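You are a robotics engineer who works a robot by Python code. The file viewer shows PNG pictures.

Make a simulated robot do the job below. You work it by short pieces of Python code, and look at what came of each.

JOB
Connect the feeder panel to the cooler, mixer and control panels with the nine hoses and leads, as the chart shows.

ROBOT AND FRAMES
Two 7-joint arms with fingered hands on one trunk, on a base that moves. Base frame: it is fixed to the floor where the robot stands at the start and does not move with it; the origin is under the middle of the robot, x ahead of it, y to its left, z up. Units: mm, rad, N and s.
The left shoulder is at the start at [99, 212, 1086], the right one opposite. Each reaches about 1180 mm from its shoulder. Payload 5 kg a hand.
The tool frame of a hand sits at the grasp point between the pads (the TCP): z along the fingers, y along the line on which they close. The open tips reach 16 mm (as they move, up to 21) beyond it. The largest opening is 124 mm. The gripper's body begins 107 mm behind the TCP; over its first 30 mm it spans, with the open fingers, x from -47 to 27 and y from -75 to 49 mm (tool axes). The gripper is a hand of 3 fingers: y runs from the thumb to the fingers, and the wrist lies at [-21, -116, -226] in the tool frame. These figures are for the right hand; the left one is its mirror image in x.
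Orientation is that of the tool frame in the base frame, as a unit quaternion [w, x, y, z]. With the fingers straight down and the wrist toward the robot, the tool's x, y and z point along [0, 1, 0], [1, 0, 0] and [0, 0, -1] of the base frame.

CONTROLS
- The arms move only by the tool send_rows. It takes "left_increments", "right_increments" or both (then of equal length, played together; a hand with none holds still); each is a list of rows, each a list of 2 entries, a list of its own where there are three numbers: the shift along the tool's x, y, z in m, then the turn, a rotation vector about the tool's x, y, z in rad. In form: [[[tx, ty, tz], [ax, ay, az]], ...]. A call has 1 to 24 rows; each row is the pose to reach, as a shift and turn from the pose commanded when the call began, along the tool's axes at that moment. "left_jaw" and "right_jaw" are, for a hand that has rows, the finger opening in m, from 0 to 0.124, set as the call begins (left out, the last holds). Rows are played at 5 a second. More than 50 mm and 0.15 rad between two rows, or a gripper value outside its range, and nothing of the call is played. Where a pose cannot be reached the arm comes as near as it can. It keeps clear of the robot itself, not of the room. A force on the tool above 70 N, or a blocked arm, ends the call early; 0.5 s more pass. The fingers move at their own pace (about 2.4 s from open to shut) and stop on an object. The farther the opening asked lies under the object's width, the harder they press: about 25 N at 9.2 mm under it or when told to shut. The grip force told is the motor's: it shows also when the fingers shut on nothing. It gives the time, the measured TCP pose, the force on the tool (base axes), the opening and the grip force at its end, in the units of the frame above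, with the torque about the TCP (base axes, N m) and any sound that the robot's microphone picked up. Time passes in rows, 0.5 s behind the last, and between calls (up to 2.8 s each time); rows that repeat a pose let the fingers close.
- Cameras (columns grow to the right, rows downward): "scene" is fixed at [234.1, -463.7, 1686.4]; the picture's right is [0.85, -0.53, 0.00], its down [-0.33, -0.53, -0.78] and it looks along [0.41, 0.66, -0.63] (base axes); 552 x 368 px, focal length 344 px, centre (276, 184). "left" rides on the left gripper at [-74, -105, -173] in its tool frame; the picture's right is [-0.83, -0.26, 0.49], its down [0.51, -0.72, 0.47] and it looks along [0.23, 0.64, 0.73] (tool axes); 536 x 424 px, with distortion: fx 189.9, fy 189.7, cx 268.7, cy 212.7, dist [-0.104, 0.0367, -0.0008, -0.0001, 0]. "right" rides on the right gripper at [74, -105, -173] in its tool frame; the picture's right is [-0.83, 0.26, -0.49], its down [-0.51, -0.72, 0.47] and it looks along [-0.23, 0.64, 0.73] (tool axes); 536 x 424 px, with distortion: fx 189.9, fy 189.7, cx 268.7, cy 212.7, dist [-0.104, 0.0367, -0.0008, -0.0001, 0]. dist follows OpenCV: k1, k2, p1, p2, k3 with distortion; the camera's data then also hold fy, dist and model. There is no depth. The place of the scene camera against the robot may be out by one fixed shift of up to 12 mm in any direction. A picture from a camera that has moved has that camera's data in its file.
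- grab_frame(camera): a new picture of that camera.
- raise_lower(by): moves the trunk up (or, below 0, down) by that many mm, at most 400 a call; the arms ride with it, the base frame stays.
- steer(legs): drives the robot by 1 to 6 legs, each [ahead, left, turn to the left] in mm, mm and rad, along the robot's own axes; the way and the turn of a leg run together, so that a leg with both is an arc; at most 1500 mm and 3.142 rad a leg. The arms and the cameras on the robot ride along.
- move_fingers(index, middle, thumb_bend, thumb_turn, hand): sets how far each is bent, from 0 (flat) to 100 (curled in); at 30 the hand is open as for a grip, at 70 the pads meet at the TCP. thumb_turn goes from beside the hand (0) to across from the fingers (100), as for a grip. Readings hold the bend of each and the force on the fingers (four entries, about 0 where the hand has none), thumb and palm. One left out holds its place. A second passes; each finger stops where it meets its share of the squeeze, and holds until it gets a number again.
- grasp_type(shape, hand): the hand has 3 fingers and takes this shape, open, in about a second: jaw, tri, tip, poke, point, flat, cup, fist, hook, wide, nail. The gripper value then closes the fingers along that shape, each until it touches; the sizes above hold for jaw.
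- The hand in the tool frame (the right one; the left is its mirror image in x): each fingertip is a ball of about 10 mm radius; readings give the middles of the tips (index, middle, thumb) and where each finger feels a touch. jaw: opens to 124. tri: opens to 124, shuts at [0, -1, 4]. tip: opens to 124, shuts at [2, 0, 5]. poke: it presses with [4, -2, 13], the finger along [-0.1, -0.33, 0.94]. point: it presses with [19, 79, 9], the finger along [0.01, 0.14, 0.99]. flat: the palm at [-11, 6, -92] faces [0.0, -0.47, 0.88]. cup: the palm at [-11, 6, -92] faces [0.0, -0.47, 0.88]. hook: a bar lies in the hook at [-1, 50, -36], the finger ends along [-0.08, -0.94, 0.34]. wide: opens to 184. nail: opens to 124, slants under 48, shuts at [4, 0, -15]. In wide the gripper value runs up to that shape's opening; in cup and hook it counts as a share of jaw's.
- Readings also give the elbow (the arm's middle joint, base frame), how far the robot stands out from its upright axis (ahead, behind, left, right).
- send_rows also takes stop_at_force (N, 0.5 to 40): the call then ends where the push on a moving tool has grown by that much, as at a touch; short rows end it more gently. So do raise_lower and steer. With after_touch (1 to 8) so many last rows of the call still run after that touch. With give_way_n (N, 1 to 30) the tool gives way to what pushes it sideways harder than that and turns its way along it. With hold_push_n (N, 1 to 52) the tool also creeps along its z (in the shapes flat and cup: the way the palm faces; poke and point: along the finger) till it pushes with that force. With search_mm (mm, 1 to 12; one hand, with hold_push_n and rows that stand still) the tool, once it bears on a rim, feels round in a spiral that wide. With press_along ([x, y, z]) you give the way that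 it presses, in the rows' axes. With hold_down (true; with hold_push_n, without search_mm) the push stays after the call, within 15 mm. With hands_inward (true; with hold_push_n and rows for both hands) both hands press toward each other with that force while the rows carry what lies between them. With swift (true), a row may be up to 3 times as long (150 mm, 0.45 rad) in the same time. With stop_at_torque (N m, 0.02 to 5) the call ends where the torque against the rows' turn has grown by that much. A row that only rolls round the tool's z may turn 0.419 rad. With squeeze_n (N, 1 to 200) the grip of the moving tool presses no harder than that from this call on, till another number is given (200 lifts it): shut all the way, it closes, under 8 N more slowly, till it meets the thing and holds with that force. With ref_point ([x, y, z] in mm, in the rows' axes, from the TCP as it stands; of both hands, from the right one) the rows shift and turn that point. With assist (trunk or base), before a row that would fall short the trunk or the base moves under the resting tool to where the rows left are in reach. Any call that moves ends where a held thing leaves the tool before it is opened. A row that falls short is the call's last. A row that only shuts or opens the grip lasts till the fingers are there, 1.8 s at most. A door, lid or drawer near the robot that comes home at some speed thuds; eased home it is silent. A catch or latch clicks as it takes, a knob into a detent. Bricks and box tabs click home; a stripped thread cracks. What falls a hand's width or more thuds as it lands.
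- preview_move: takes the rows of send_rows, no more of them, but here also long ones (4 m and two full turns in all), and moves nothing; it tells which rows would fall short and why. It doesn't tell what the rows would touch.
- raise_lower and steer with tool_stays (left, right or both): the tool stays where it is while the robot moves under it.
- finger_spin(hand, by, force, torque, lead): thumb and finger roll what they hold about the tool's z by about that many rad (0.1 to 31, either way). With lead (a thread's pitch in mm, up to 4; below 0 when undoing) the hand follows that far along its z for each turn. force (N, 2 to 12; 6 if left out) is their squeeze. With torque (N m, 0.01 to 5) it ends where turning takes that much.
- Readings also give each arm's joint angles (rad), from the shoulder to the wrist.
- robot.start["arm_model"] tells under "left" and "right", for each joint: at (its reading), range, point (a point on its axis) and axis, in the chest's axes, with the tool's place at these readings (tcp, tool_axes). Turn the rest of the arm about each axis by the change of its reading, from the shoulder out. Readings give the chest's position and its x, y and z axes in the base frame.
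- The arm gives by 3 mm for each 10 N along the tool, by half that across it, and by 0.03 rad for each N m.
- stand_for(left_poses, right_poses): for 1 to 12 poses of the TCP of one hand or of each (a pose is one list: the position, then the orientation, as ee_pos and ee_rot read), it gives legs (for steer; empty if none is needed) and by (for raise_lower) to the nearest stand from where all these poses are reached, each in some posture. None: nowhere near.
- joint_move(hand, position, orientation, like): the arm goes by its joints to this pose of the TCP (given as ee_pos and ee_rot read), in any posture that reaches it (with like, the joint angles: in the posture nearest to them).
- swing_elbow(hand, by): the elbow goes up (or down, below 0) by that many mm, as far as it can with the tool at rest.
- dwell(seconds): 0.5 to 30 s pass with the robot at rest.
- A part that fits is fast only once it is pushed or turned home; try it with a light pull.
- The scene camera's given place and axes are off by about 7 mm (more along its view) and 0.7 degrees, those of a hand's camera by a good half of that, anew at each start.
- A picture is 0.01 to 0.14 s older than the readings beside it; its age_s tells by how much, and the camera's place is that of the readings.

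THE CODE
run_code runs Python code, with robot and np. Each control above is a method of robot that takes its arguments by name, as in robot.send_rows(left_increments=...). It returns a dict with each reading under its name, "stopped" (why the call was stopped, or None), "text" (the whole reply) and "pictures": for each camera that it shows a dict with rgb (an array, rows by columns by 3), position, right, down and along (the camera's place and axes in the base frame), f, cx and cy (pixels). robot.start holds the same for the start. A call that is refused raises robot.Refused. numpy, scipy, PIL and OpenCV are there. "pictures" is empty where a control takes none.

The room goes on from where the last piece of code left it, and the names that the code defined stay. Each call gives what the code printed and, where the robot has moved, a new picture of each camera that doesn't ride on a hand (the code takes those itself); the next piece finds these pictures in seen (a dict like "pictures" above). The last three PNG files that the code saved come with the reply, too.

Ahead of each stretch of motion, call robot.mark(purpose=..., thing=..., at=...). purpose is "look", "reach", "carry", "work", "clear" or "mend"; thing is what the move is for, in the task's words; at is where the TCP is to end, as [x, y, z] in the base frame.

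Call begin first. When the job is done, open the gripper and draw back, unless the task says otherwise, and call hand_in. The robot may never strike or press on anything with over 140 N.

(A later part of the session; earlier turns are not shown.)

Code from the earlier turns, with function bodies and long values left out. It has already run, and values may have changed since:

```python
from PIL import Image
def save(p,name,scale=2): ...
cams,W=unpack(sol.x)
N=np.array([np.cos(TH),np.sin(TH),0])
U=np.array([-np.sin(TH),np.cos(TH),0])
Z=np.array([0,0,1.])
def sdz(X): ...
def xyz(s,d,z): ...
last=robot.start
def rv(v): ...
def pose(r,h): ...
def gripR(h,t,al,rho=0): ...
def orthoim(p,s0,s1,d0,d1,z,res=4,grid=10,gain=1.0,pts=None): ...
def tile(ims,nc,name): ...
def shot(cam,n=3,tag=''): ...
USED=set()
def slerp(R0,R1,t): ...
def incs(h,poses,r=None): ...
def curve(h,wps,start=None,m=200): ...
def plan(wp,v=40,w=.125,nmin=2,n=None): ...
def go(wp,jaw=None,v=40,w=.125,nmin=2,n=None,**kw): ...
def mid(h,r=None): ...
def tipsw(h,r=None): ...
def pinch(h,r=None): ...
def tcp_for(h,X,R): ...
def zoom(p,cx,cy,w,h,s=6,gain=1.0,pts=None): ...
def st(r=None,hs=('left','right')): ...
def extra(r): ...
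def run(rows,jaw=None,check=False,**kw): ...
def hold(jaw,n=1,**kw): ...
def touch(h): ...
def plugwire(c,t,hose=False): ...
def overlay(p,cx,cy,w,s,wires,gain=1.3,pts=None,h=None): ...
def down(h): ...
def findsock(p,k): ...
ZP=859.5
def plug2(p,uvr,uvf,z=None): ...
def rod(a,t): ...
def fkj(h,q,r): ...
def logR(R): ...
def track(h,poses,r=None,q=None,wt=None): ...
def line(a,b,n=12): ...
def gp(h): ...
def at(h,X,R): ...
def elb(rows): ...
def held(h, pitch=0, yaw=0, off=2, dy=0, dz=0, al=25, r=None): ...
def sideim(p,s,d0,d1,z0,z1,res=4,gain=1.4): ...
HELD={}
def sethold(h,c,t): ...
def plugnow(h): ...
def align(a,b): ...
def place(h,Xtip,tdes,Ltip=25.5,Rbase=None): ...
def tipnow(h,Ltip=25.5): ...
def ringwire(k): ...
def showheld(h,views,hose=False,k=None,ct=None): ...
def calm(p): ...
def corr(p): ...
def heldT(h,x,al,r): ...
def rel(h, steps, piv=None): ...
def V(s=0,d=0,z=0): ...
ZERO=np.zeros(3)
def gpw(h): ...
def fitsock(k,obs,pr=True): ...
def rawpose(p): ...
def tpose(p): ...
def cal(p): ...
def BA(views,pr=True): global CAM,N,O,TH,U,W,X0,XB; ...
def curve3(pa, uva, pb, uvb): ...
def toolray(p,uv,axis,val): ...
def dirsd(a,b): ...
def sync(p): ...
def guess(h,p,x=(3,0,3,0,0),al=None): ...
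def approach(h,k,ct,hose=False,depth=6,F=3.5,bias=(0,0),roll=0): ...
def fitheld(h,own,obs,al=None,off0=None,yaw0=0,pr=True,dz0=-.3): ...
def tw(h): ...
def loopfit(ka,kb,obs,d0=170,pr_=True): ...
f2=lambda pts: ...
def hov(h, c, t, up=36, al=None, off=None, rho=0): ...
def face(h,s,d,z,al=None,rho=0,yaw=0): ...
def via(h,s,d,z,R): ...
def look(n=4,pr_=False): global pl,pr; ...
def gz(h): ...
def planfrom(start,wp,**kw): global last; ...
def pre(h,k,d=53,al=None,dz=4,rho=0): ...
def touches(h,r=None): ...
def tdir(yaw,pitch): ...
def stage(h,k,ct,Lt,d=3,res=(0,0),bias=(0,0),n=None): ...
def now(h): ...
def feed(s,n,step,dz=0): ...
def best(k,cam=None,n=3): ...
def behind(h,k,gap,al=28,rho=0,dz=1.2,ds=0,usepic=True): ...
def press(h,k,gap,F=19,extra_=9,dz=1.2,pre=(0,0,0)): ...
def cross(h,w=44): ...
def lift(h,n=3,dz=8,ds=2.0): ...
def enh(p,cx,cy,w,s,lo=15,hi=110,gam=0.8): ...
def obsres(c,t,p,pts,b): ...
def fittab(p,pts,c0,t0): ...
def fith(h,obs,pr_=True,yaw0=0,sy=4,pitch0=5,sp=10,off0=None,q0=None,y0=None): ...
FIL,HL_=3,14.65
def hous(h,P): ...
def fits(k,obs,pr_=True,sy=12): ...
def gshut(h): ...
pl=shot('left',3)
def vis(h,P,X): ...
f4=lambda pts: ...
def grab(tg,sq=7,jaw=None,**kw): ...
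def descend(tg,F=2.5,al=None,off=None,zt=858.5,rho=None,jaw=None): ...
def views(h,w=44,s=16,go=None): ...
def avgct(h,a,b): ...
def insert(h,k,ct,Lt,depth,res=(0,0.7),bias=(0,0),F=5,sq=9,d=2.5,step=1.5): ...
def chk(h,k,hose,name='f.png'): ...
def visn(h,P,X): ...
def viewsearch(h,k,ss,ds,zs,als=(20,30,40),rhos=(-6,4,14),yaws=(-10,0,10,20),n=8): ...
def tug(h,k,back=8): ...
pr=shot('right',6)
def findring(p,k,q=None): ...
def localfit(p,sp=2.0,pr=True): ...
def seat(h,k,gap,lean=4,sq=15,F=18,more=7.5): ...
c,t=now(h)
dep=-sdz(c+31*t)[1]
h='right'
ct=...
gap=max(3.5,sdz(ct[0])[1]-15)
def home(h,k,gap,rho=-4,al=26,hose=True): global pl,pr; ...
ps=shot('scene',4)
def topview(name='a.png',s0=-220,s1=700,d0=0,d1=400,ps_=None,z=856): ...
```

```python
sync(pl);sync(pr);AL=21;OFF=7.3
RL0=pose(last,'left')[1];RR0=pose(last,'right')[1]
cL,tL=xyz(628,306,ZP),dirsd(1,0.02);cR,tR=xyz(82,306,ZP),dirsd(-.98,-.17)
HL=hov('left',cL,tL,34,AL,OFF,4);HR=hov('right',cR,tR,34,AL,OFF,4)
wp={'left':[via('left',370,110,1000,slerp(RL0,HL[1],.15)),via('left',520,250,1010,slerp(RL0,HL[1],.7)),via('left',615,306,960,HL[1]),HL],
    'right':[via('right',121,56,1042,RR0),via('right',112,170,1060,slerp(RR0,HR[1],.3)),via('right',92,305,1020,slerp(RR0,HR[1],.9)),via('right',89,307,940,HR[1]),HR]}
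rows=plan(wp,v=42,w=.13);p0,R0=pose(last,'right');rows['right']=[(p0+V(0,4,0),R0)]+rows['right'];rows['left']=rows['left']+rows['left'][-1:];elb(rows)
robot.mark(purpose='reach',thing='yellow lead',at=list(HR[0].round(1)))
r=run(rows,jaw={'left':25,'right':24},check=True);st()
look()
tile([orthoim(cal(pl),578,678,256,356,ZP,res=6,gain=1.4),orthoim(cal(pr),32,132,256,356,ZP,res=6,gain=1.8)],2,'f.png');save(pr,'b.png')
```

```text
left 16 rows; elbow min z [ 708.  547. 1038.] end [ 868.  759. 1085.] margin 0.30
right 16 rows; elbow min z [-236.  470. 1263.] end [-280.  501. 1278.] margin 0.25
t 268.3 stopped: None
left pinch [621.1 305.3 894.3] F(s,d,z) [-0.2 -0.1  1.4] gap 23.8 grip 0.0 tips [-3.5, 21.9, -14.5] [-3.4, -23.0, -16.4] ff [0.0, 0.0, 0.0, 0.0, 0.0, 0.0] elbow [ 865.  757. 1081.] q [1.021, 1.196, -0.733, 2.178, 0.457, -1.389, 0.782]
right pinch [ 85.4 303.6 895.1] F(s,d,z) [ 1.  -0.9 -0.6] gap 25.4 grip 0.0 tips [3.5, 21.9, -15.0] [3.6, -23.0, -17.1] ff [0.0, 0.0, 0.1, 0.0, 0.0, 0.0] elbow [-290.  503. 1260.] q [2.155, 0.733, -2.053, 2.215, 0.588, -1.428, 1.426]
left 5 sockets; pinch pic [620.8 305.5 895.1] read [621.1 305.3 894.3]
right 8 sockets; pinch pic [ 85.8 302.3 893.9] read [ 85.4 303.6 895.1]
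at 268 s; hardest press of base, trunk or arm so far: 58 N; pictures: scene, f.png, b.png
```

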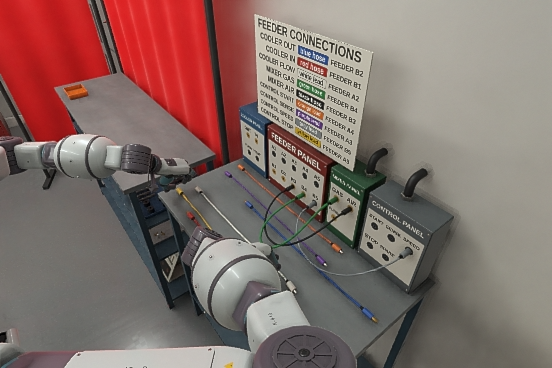

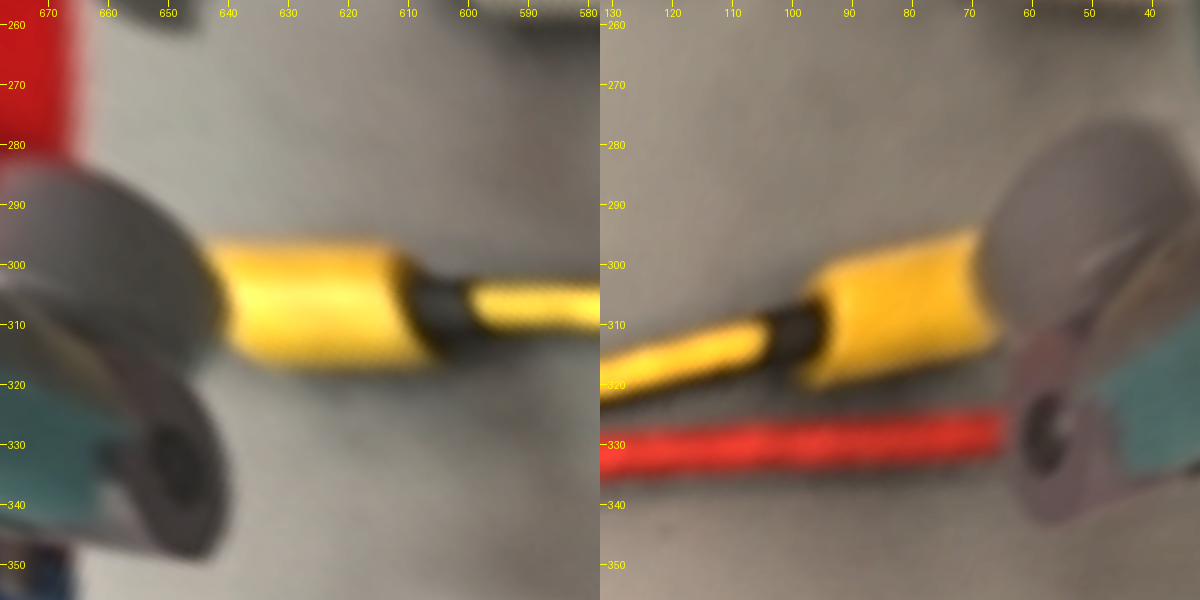

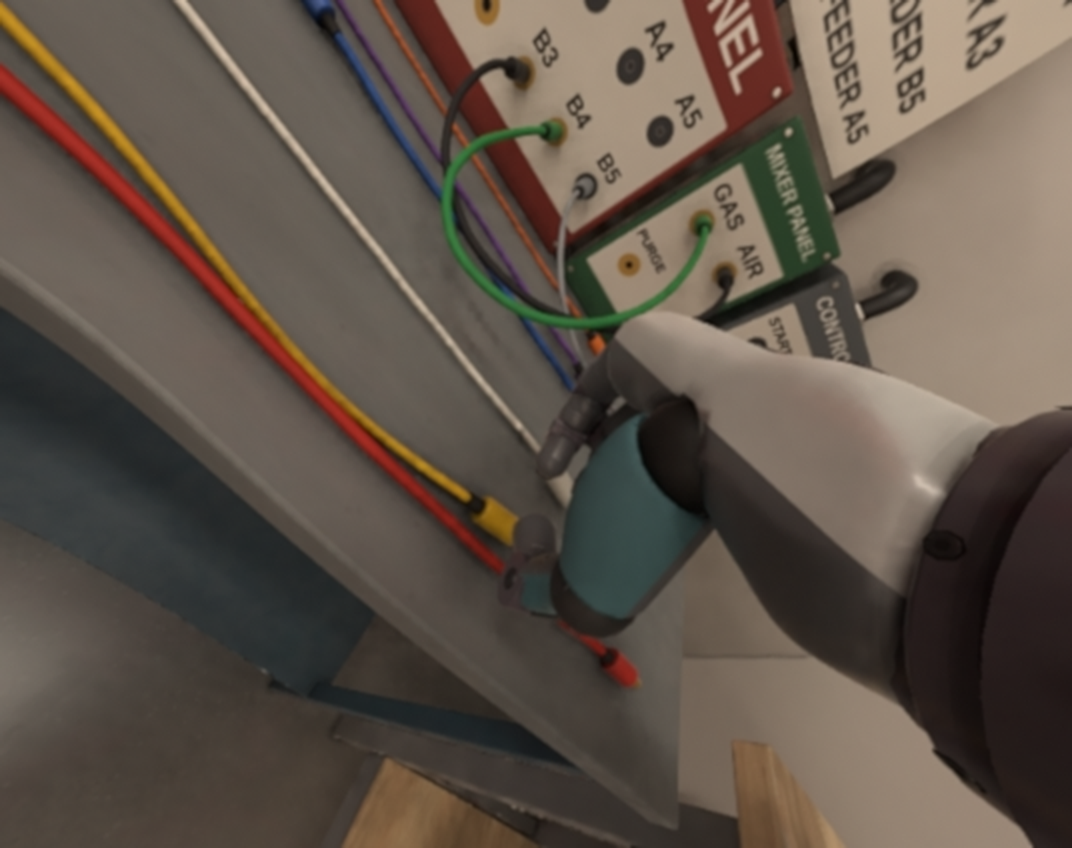

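```python
import inspect
st()
```

```text
        elif a in('F','R','H'):
            e1=np.cross(t,Z);e1/=np.linalg.norm(e1);e2=np.cross(e1,t);rho=FIL if a!='H' else FIL*.3
            P=proj(q,c+(HL_-rho)*(1 if a=='F' else -1)*t+(7.9-rho)*(np.cos(PH)[:,None]*e1+np.sin(PH)[:,None]*e2));A=P[:-1];D=P[1:]-A
            tt=np.clip(((uv-A)*D).sum(1)/(D*D).sum(1),0,1);e=uv-A-tt[:,None]*D;i=(e*e).sum(1).argmin();dd=np.linalg.norm(e[i])*np.sign(e[i]@(A[i]-P[:-1].mean(0)))
            res.append((dd-(rho/sc if a!='H' else 0))/(.4 if a!='H' else .7))
        else: res+=list((proj(q,c+a*t)[0]-uv)/.45)
    return res

t 268.3 stopped: None
left pinch [621.1 305.3 894.3] F(s,d,z) [-0.2 -0.1  1.4] gap 23.8 grip 0.0 tips [-3.5, 21.9, -14.5] [-3.4, -23.0, -16.4] ff [0.0, 0.0, 0.0, 0.0, 0.0, 0.0] elbow [ 865.  757. 1081.] q [1.021, 1.196, -0.733, 2.178, 0.457, -1.389, 0.782]
right pinch [ 85.4 303.6 895.1] F(s,d,z) [ 1.  -0.9 -0.6] gap 25.4 grip 0.0 tips [3.5, 21.9, -15.0] [3.6, -23.0, -17.1] ff [0.0, 0.0, 0.1, 0.0, 0.0, 0.0] elbow [-290.  503. 1260.] q [2.155, 0.733, -2.053, 2.215, 0.588, -1.428, 1.426]
at 268 s; hardest press of base, trunk or arm so far: 58 N; pictures: none, as the robot has not moved
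```

```python
look(4)
topview('a.png')
tile([Image.fromarray(np.clip(p['rgb']*g,0,255).astype(np.uint8)).resize((938,742),Image.LANCZOS) for p,g in ((pl,1.3),(pr,1.6))],2,'b.png')
ps=shot('scene',4);save(ps,'c.png',3)
```

```text
left 5 sockets; pinch pic [620.8 305.5 895.1] read [621.1 305.3 894.3]
right 8 sockets; pinch pic [ 85.8 302.4 893.9] read [ 85.4 303.6 895.1]
at 268 s; hardest press of base, trunk or arm so far: 58 N; pictures: a.png, b.png, c.png
```

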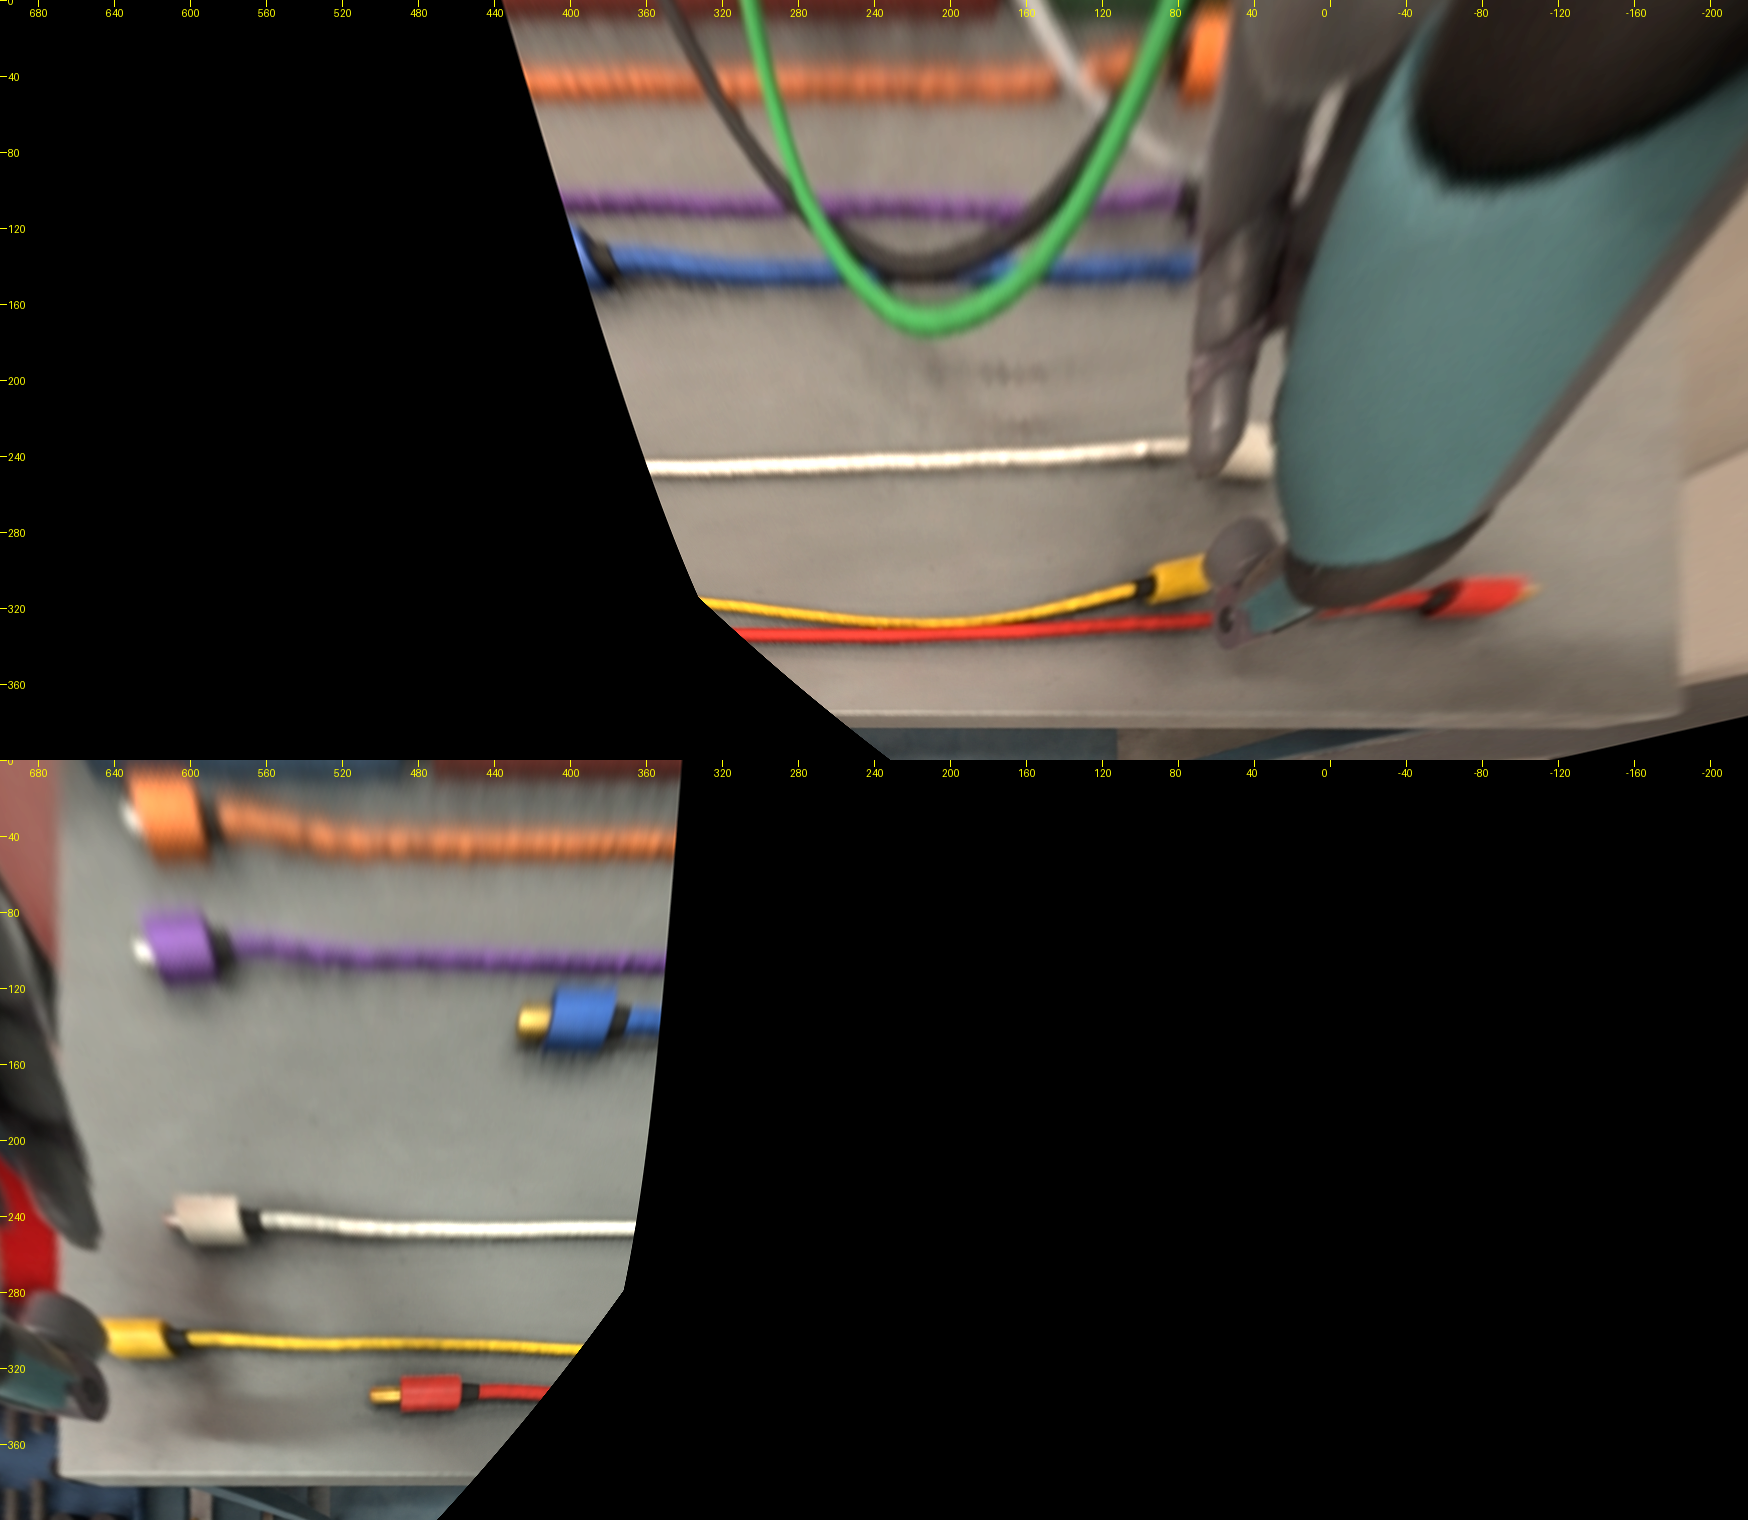

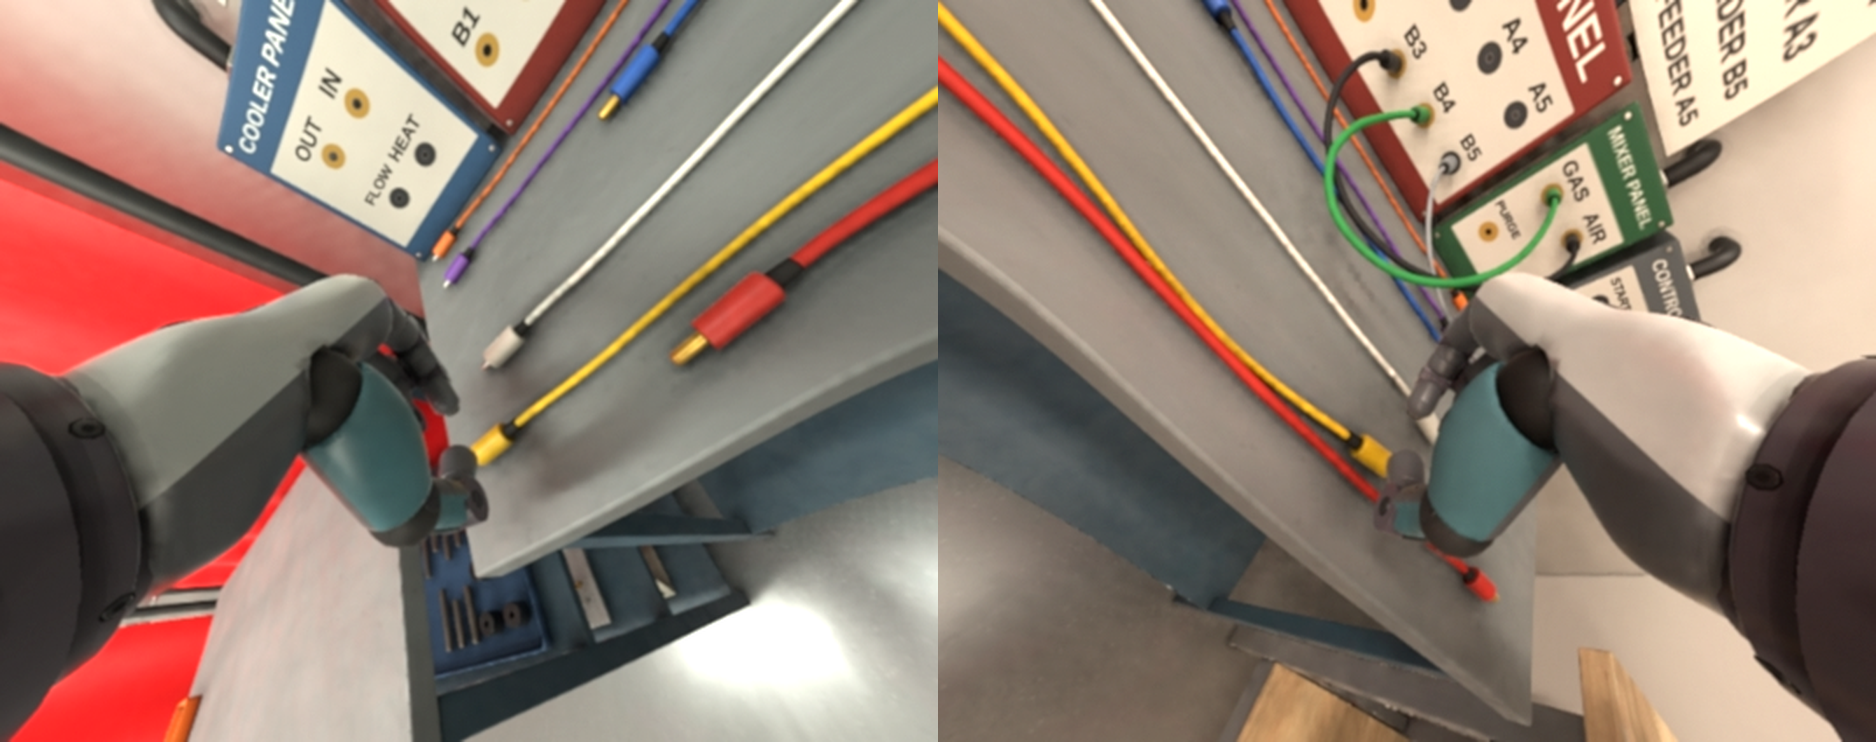

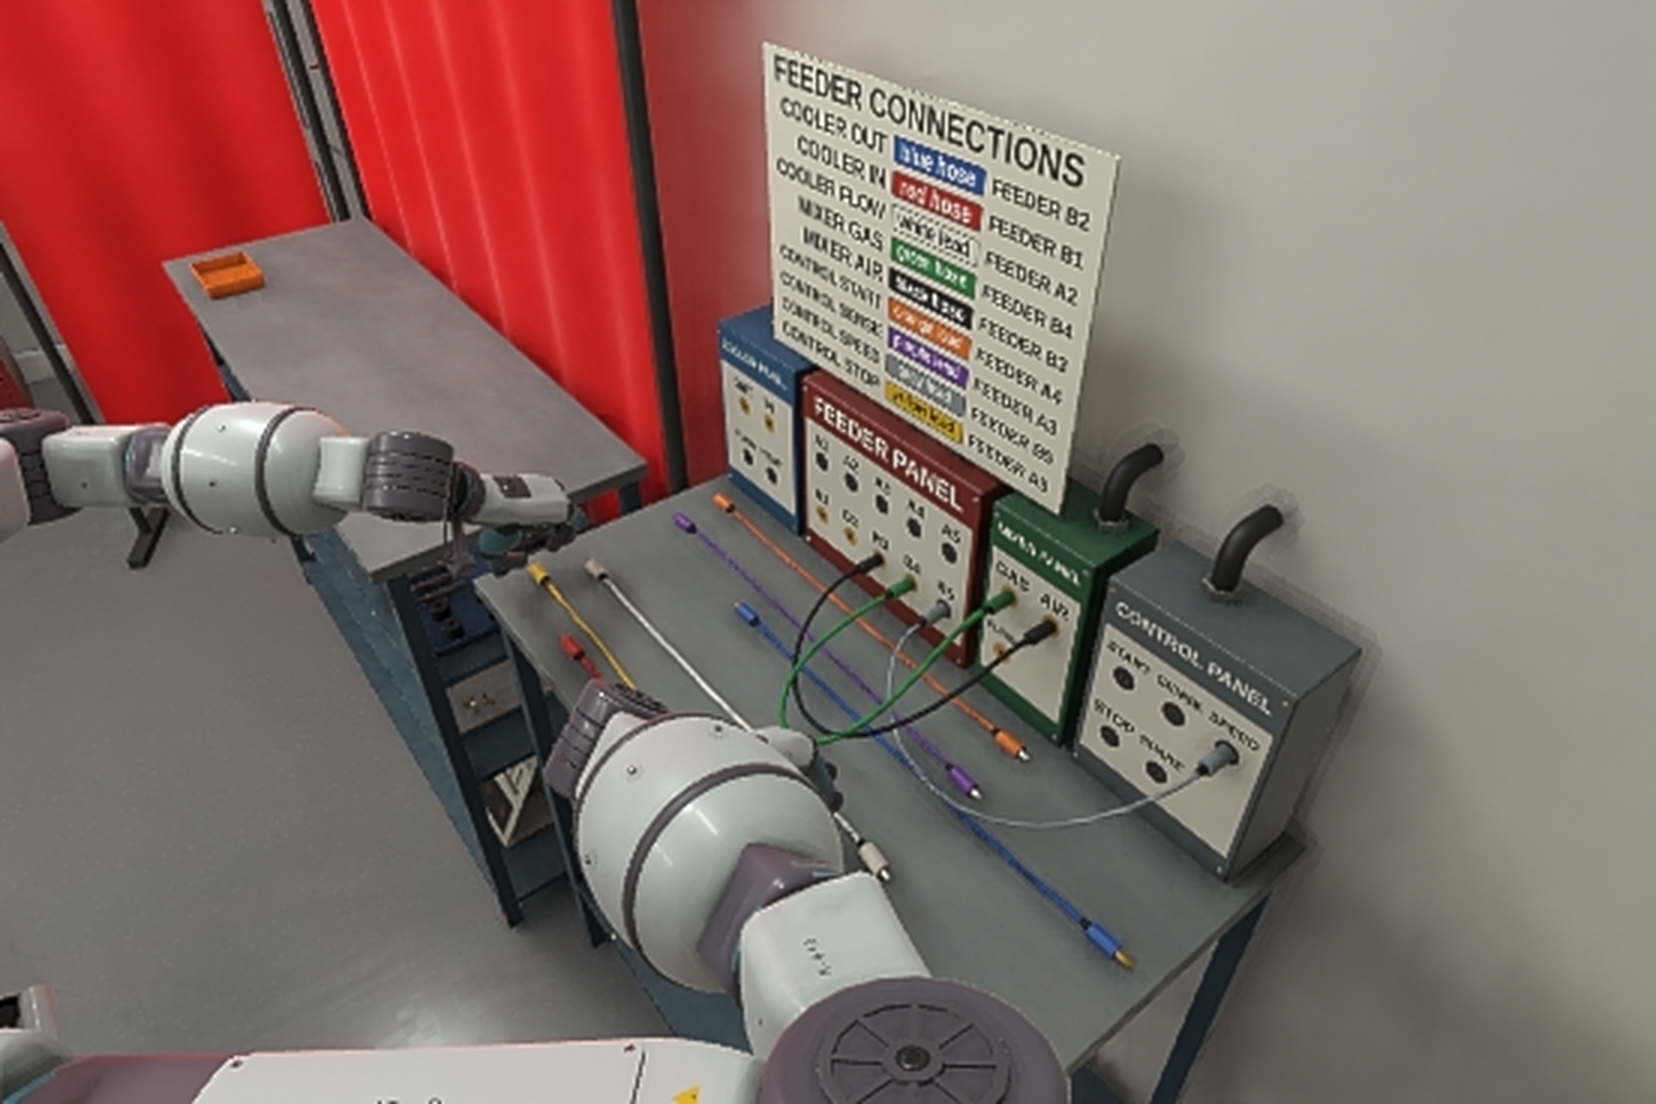

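```python
cL,tL=xyz(623.5,306.7,ZP),dirsd(1,0)
cR,tR=xyz(82,307,ZP),dirsd(-.97,-.23)
sync(pl);sync(pr)
def pv(h,s,d,z,t,al=21,rho=4):
    R=gripR(h,t,al,rho);return xyz(s,d,z)-R@gz(h),R
t2=dirsd(-.94,-.34)
wp={'right':[pv('right',87.5,304,880,tR),pv('right',88,301,872,tR),pv('right',89.5,290,870.3,dirsd(-.96,-.28)),pv('right',91.5,274,869.5,t2)],
    'left':[pv('left',616.2,306.7,872,tL)]}
rows=plan(wp,v=7,w=.06);print(len(rows['right']));elb(rows)
for p_,R_ in rows['right']: print(sdz(p_+R_@gz('right')).round(1),end=' ')
```

```text
10
right 10 rows; elbow min z [-291.  504. 1248.] end [-294.  507. 1252.] margin 0.30
left 10 rows; elbow min z [ 864.  762. 1073.] end [ 864.  762. 1073.] margin 0.33
[ 85.8 303.7 891.3] [ 86.4 303.7 887.2] [ 87.2 303.5 881.1] [ 87.8 302.2 875.2] [ 88.5 297.5 871.6] [ 89.3 291.7 870.7] [ 90.  285.8 870.2] [ 90.8 279.9 869.8] [ 91.3 276.  869.6] [ 91.5 274.  869.5]
at 268 s; hardest press of base, trunk or arm so far: 58 N; pictures: none, as the robot has not moved
```

```python
pts=[(86,303,890.5,0),(86.8,304,884,0),(87.5,304.5,877,0),(88,304,872,0),(88.3,301,870.2,.05),(89,295.5,870,.2),(89.8,289,869.8,.45),(90.6,282.5,869.5,.7),(91.2,277.5,869.2,.9),(91.5,275,869,1)]
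def tm(a,b,f): v=a*(1-f)+b*f;return v/np.linalg.norm(v)
rows['right']=[pv('right',s,d,z,tm(tR,t2,f)) for s,d,z,f in pts]
robot.mark(purpose='reach',thing='yellow lead plugs',at=list(rows['right'][-1][0].round(1)))
r=run(rows,jaw={'left':24,'right':24},stop_at_force=5);st();touch('right')
look(4)
tile([zoom(pl,262,246,80,80,10,1.4),zoom(pr,267,246,80,80,10,1.7)],2,'a.png')
tile([orthoim(cal(pl),570,680,270,350,ZP,res=8,gain=1.4),orthoim(cal(pr),40,150,230,340,ZP,res=8,gain=1.7)],2,'b.png')
```

```text
t 271.1 stopped: None
left pinch [616.9 307.  872.9] F(s,d,z) [ 0.2 -0.1 -0.2] gap 24.4 grip 0.1 tips [-3.5, 21.9, -14.5] [-3.4, -23.7, -15.7] ff [0.0, 0.0, 0.0, 0.1, 0.0, 0.0] elbow [ 864.  761. 1071.] q [0.99, 1.182, -0.749, 2.161, 0.421, -1.351, 0.785]
right pinch [ 91.8 275.5 871.1] F(s,d,z) [-0.1 -0.1 -0.6] gap 25.4 grip 0.0 tips [3.5, 21.9, -15.0] [3.6, -23.0, -17.1] ff [0.0, 0.0, 0.1, 0.1, 0.1, 0.0] elbow [-292.  506. 1255.] q [2.14, 0.74, -2.087, 2.142, 0.518, -1.237, 1.306]
[]
left 5 sockets; pinch pic [616.9 305.7 872.8] read [616.9 307.  872.9]
right 10 sockets; pinch pic [ 91.5 274.3 870.8] read [ 91.8 275.5 871.1]
at 271 s; hardest press of base, trunk or arm so far: 58 N; pictures: scene, a.png, b.png
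```

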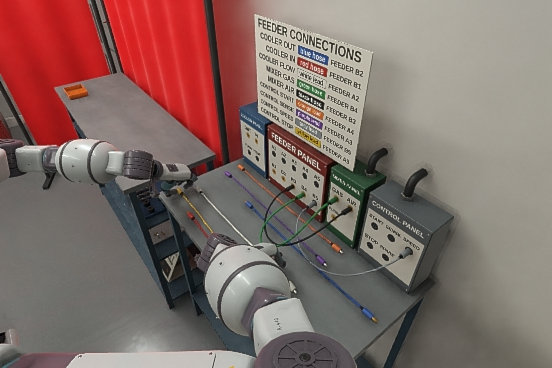

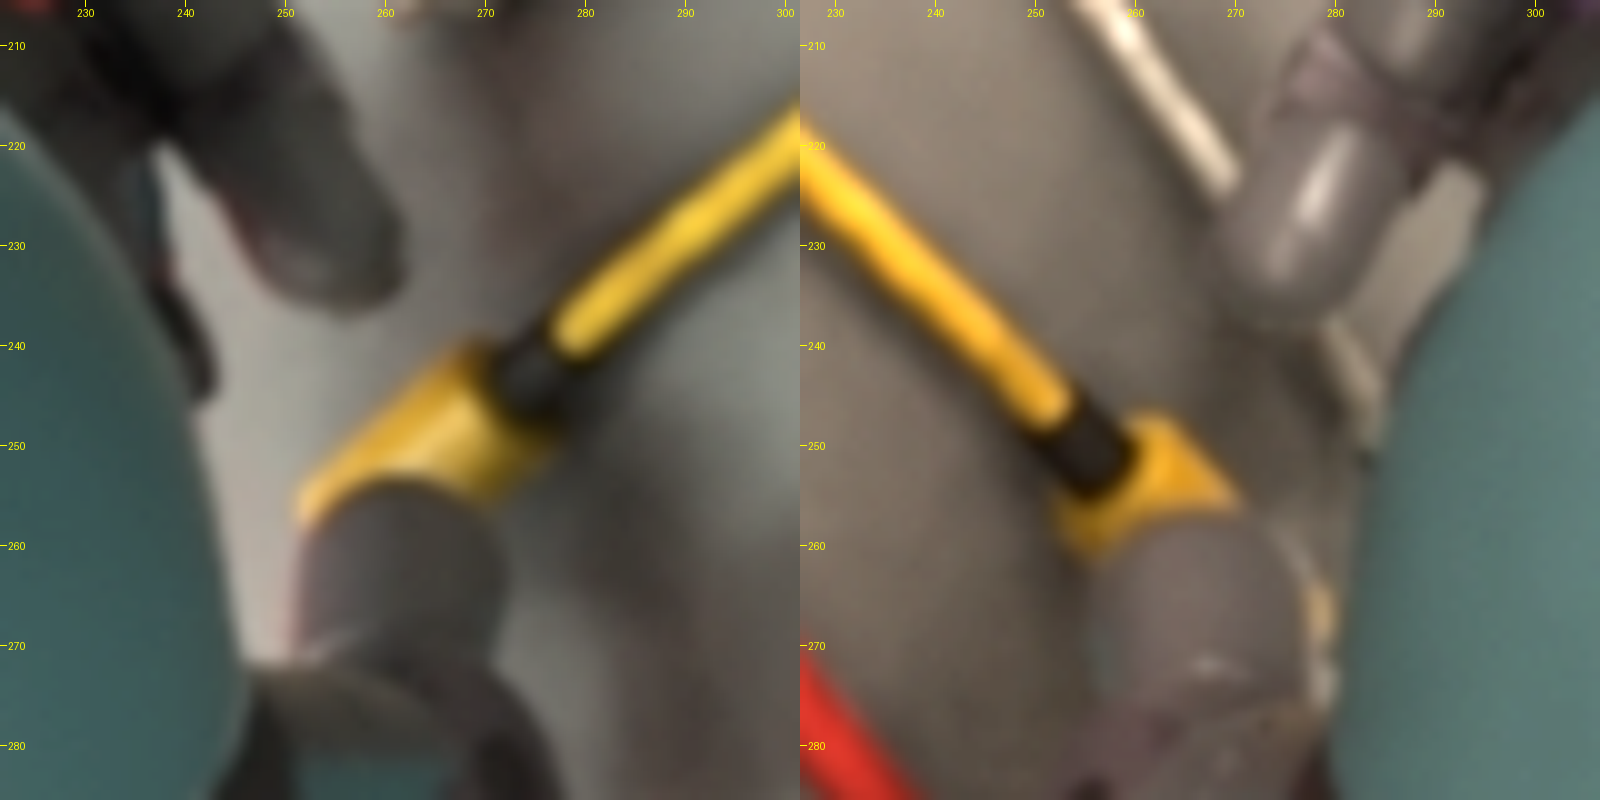

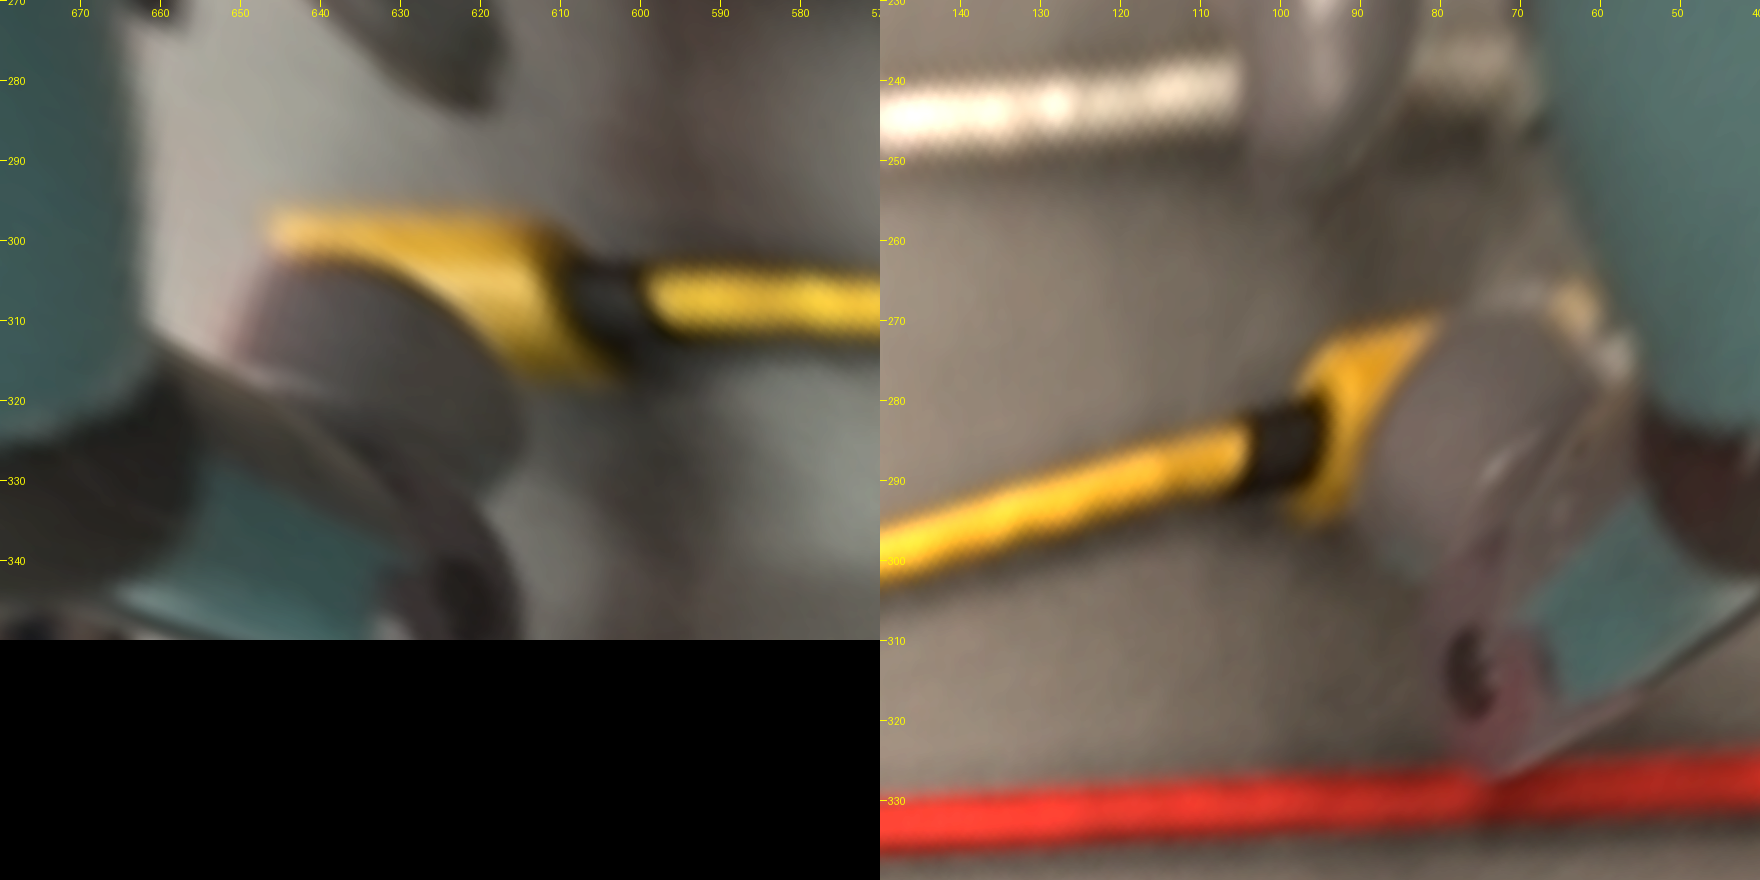

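```python
def shutdown(hs,sq=7.8,n=7):
    rows={}
    for h in hs:
        Fz=last[h+'_wrist_force'][2];z=sdz(pinch(h))[2];dn=float(np.clip(z-860.3,0.3,3)) if Fz<2 else 0.3
        rows[h]=rel(h,[(-Z*dn,ZERO)]*n)
    kw2={'press_along':down(hs[0])} if len(hs)==1 else {}
    r=run(rows,jaw={h:0 for h in hs},squeeze_n=sq,hold_push_n=3,**kw2);st(hs=hs)
    for h in hs: touch(h)
def grab(tg,sq=7.8,jaw=None,n=7,**kw):
    if jaw: kw['jaw']=jaw
    descend(tg,rho={h:4 for h in tg},**kw)
    if max(sdz(pinch(h))[2] for h in tg)>865.3: print('pinch too high, not closing');return False
    shutdown(list(tg),sq,n);return True
tR=dirsd(-.95,-.31);cR=xyz(90.4,272.7,ZP)+OFF*tR
cL,tL=xyz(623.2,306.8,ZP),dirsd(1,-.02)
robot.mark(purpose='reach',thing='yellow lead plugs',at=list((pose(last,'right')[0]-Z*9).round(1)))
ok=grab({'left':(cL,tL),'right':(cR,tR)},jaw={'left':23,'right':21.5})
look(4)
tile([zoom(pl,262,246,64,64,12,1.4),zoom(pr,267,246,64,64,12,1.7)],2,'a.png')
tile([orthoim(cal(pl),570,680,270,350,ZP,res=8,gain=1.4),orthoim(cal(pr),40,150,230,340,ZP,res=8,gain=1.7)],2,'b.png')
```

```text
left shift [-0.2  0.1  0. ] turn 1.4
right shift [-0.5 -2.8  0. ] turn 1.5
>> stopped in row 4 (left hand): the force on the tool changed by as much as was asked; the commanded pose now lies on the row's line, as far along as the tool got
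t 272.7 stopped: stopped in row 4 (left hand): the force on the tool changed by as much as was asked; the commanded pose now lies on the row's line, as far along as the tool got
left pinch [615.6 305.7 860.9] F(s,d,z) [-0.2 -0.6  0.5] gap 23.2 grip 0.0 tips [-4.4, 21.1, -14.0] [-2.9, -22.3, -16.3] ff [0.0, 0.0, 0.1, 0.0, 0.5, 0.0] elbow [ 861.  766. 1069.] q [0.972, 1.187, -0.754, 2.154, 0.41, -1.311, 0.773]
right pinch [ 92.  272.  862.5] F(s,d,z) [ 0.9 -0.1 -0.2] gap 21.1 grip 0.1 tips [5.2, 21.4, -14.0] [2.9, -20.5, -16.6] ff [0.1, 0.1, 0.0, 0.1, 0.6, 0.1] elbow [-289.  505. 1243.] q [2.119, 0.735, -2.08, 2.124, 0.517, -1.239, 1.316]
t 274.7 stopped: None
left pinch [613.8 307.9 860.6] F(s,d,z) [-0.2  0.5  4.2] gap 9.1 grip 7.6 tips [-6.4, 12.9, -15.0] [-4.1, -18.3, -17.2] ff [9.3, 0.1, 0.0, 0.1, 6.3, 0.1] elbow [ 864.  764. 1069.] q [0.97, 1.185, -0.752, 2.154, 0.408, -1.309, 0.775]
right pinch [ 93.  274.  861.6] F(s,d,z) [ 0.6 -0.5  2.5] gap 11.3 grip 7.7 tips [5.7, 13.8, -14.8] [3.8, -16.7, -17.0] ff [6.9, 0.1, 0.1, 0.0, 6.8, 0.0] elbow [-294.  506. 1244.] q [2.115, 0.737, -2.08, 2.122, 0.513, -1.237, 1.316]
['left_touch: [[-8.3, 5.8, -11.4], -, [-3.7, -8.3, -16.0]]']
['right_touch: [[7.0, 7.1, -12.6], -, [5.8, -7.5, -13.6]]']
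left 5 sockets; pinch pic [614.5 308.  862.4] read [613.8 307.9 860.6]
right 10 sockets; pinch pic [ 92.2 273.2 860.8] read [ 93.  274.  861.6]
at 275 s; hardest press of base, trunk or arm so far: 58 N; pictures: scene, a.png, b.png
```

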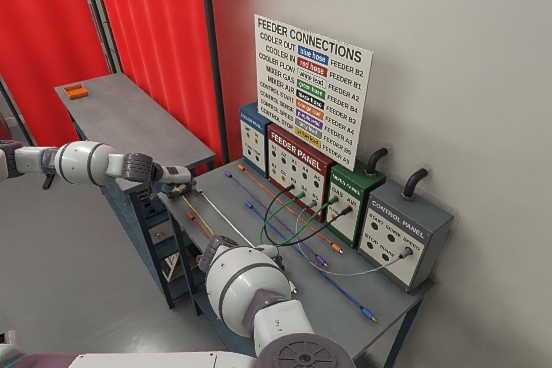

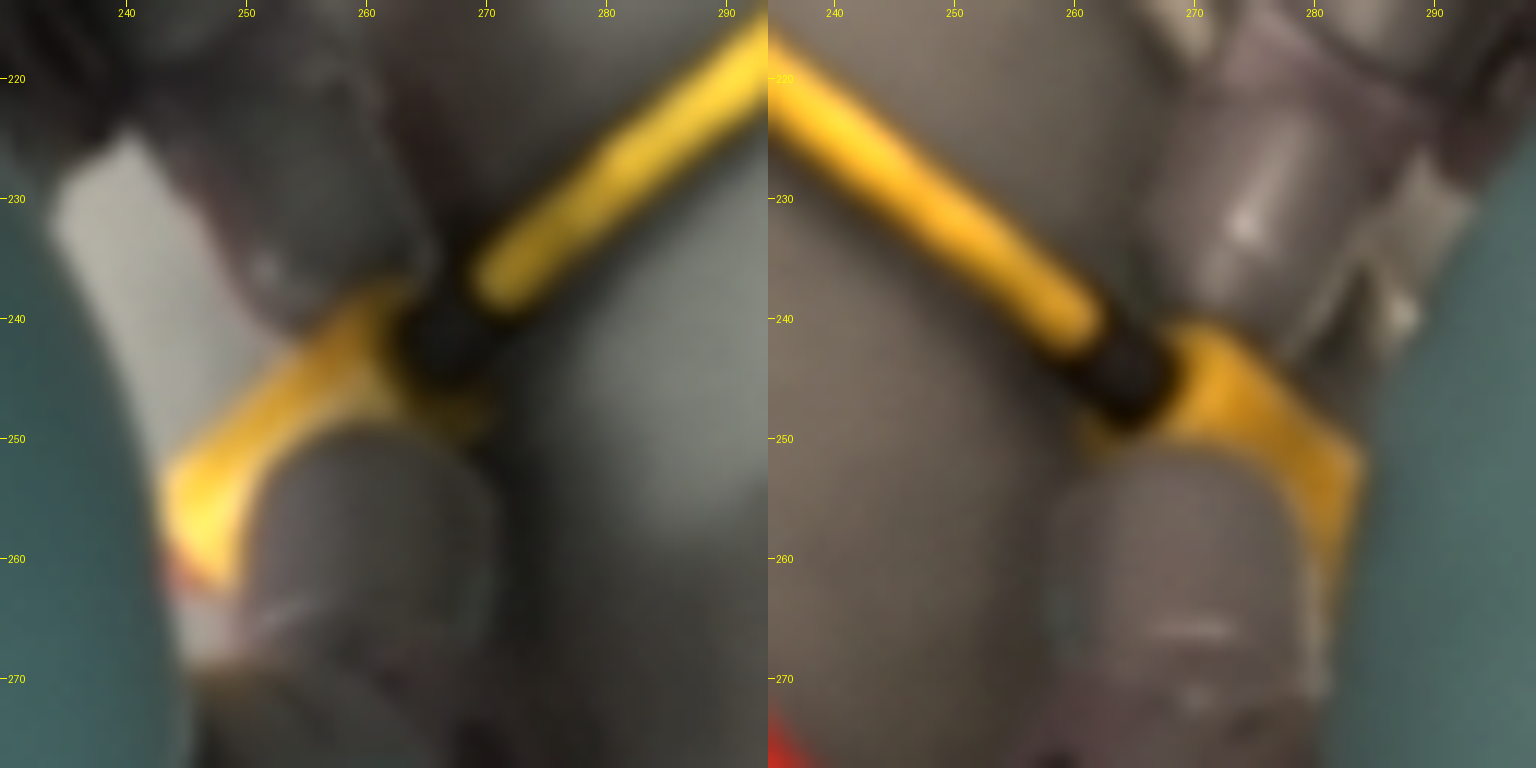

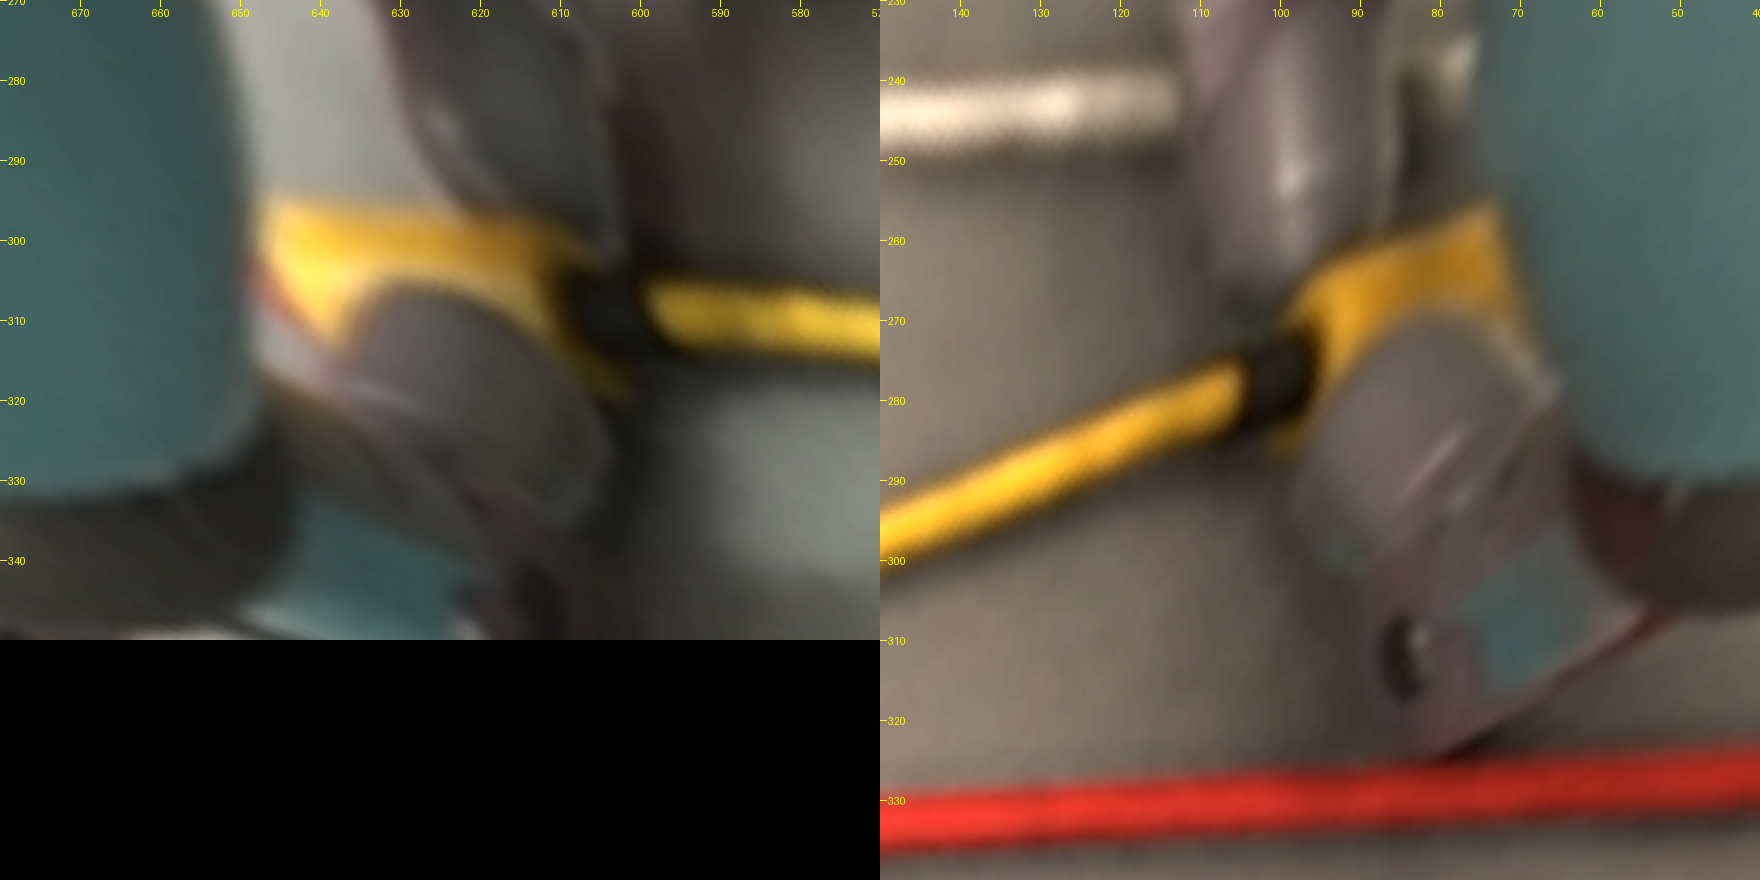

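```python
ptsR=[('R',(270.5,240.3)),('R',(268,240.5)),('R',(260.6,250)),('R',(261.6,252)),('edge',(276,244.2)),('edge',(280,247.7)),('edge',(283,250.3)),('axis',(259.5,239.8)),('axis',(264.3,244.5))]
ptsL=[('R',(262,236.7)),('R',(270.3,248)),('R',(268.5,250.5)),('edge',(256,240.7)),('edge',(250,246.2)),('edge',(245,250.7)),('axis',(271.5,236.6)),('axis',(266.5,241.5)),('F',(243.3,253)),('F',(244,259.5)),('F',(247,262.5))]
for h,p,pts,c,t in (('right',pr,ptsR,cR,tR),('left',pl,ptsL,cL,tL)):
    c,t=fittab(p,pts,c,t);x,R=tpose(p)
    print(h,'from rear: tips',[round(float((x+R@np.array(q)-c)@t+15),1) for q in np.array(last[h+'_fingertips'])[[0,2]]],'touch',[round(float((x+R@q-c)@t+15),1) for q in touches(h)])
    globals()['ct_'+h]=(c,t)
print(FIL,HL_)
tile([overlay(pl,257,248,44,18,plugwire(*ct_left),1.5),overlay(pr,270,248,44,18,plugwire(*ct_right),1.9)],2,'a.png')
```

```text
table fit centre [ 84.8  271.42 859.5 ] dir(s,d) -0.9353194223950287 -0.35380443480916135 cost 1.1 [-0.1 -0.7  0.8  0.3  0.1  0.3  0.4  0.8 -0.2  0.1  0.   0.1]
right from rear: tips [7.6, 7.4] touch [6.9, 7.1]
table fit centre [622.7  307.76 859.5 ] dir(s,d) 0.9986851595168296 -0.05126355587397941 cost 28.9 [ 4.2  3.6  2.   0.1  0.7  1.3 -0.2  0.3  1.8  3.   2.9 -0.   0.  -0.1]
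left from rear: tips [6.6, 7.1] touch [5.9, 8.2]
3 14.65
at 275 s; hardest press of base, trunk or arm so far: 58 N; pictures: a.png
```

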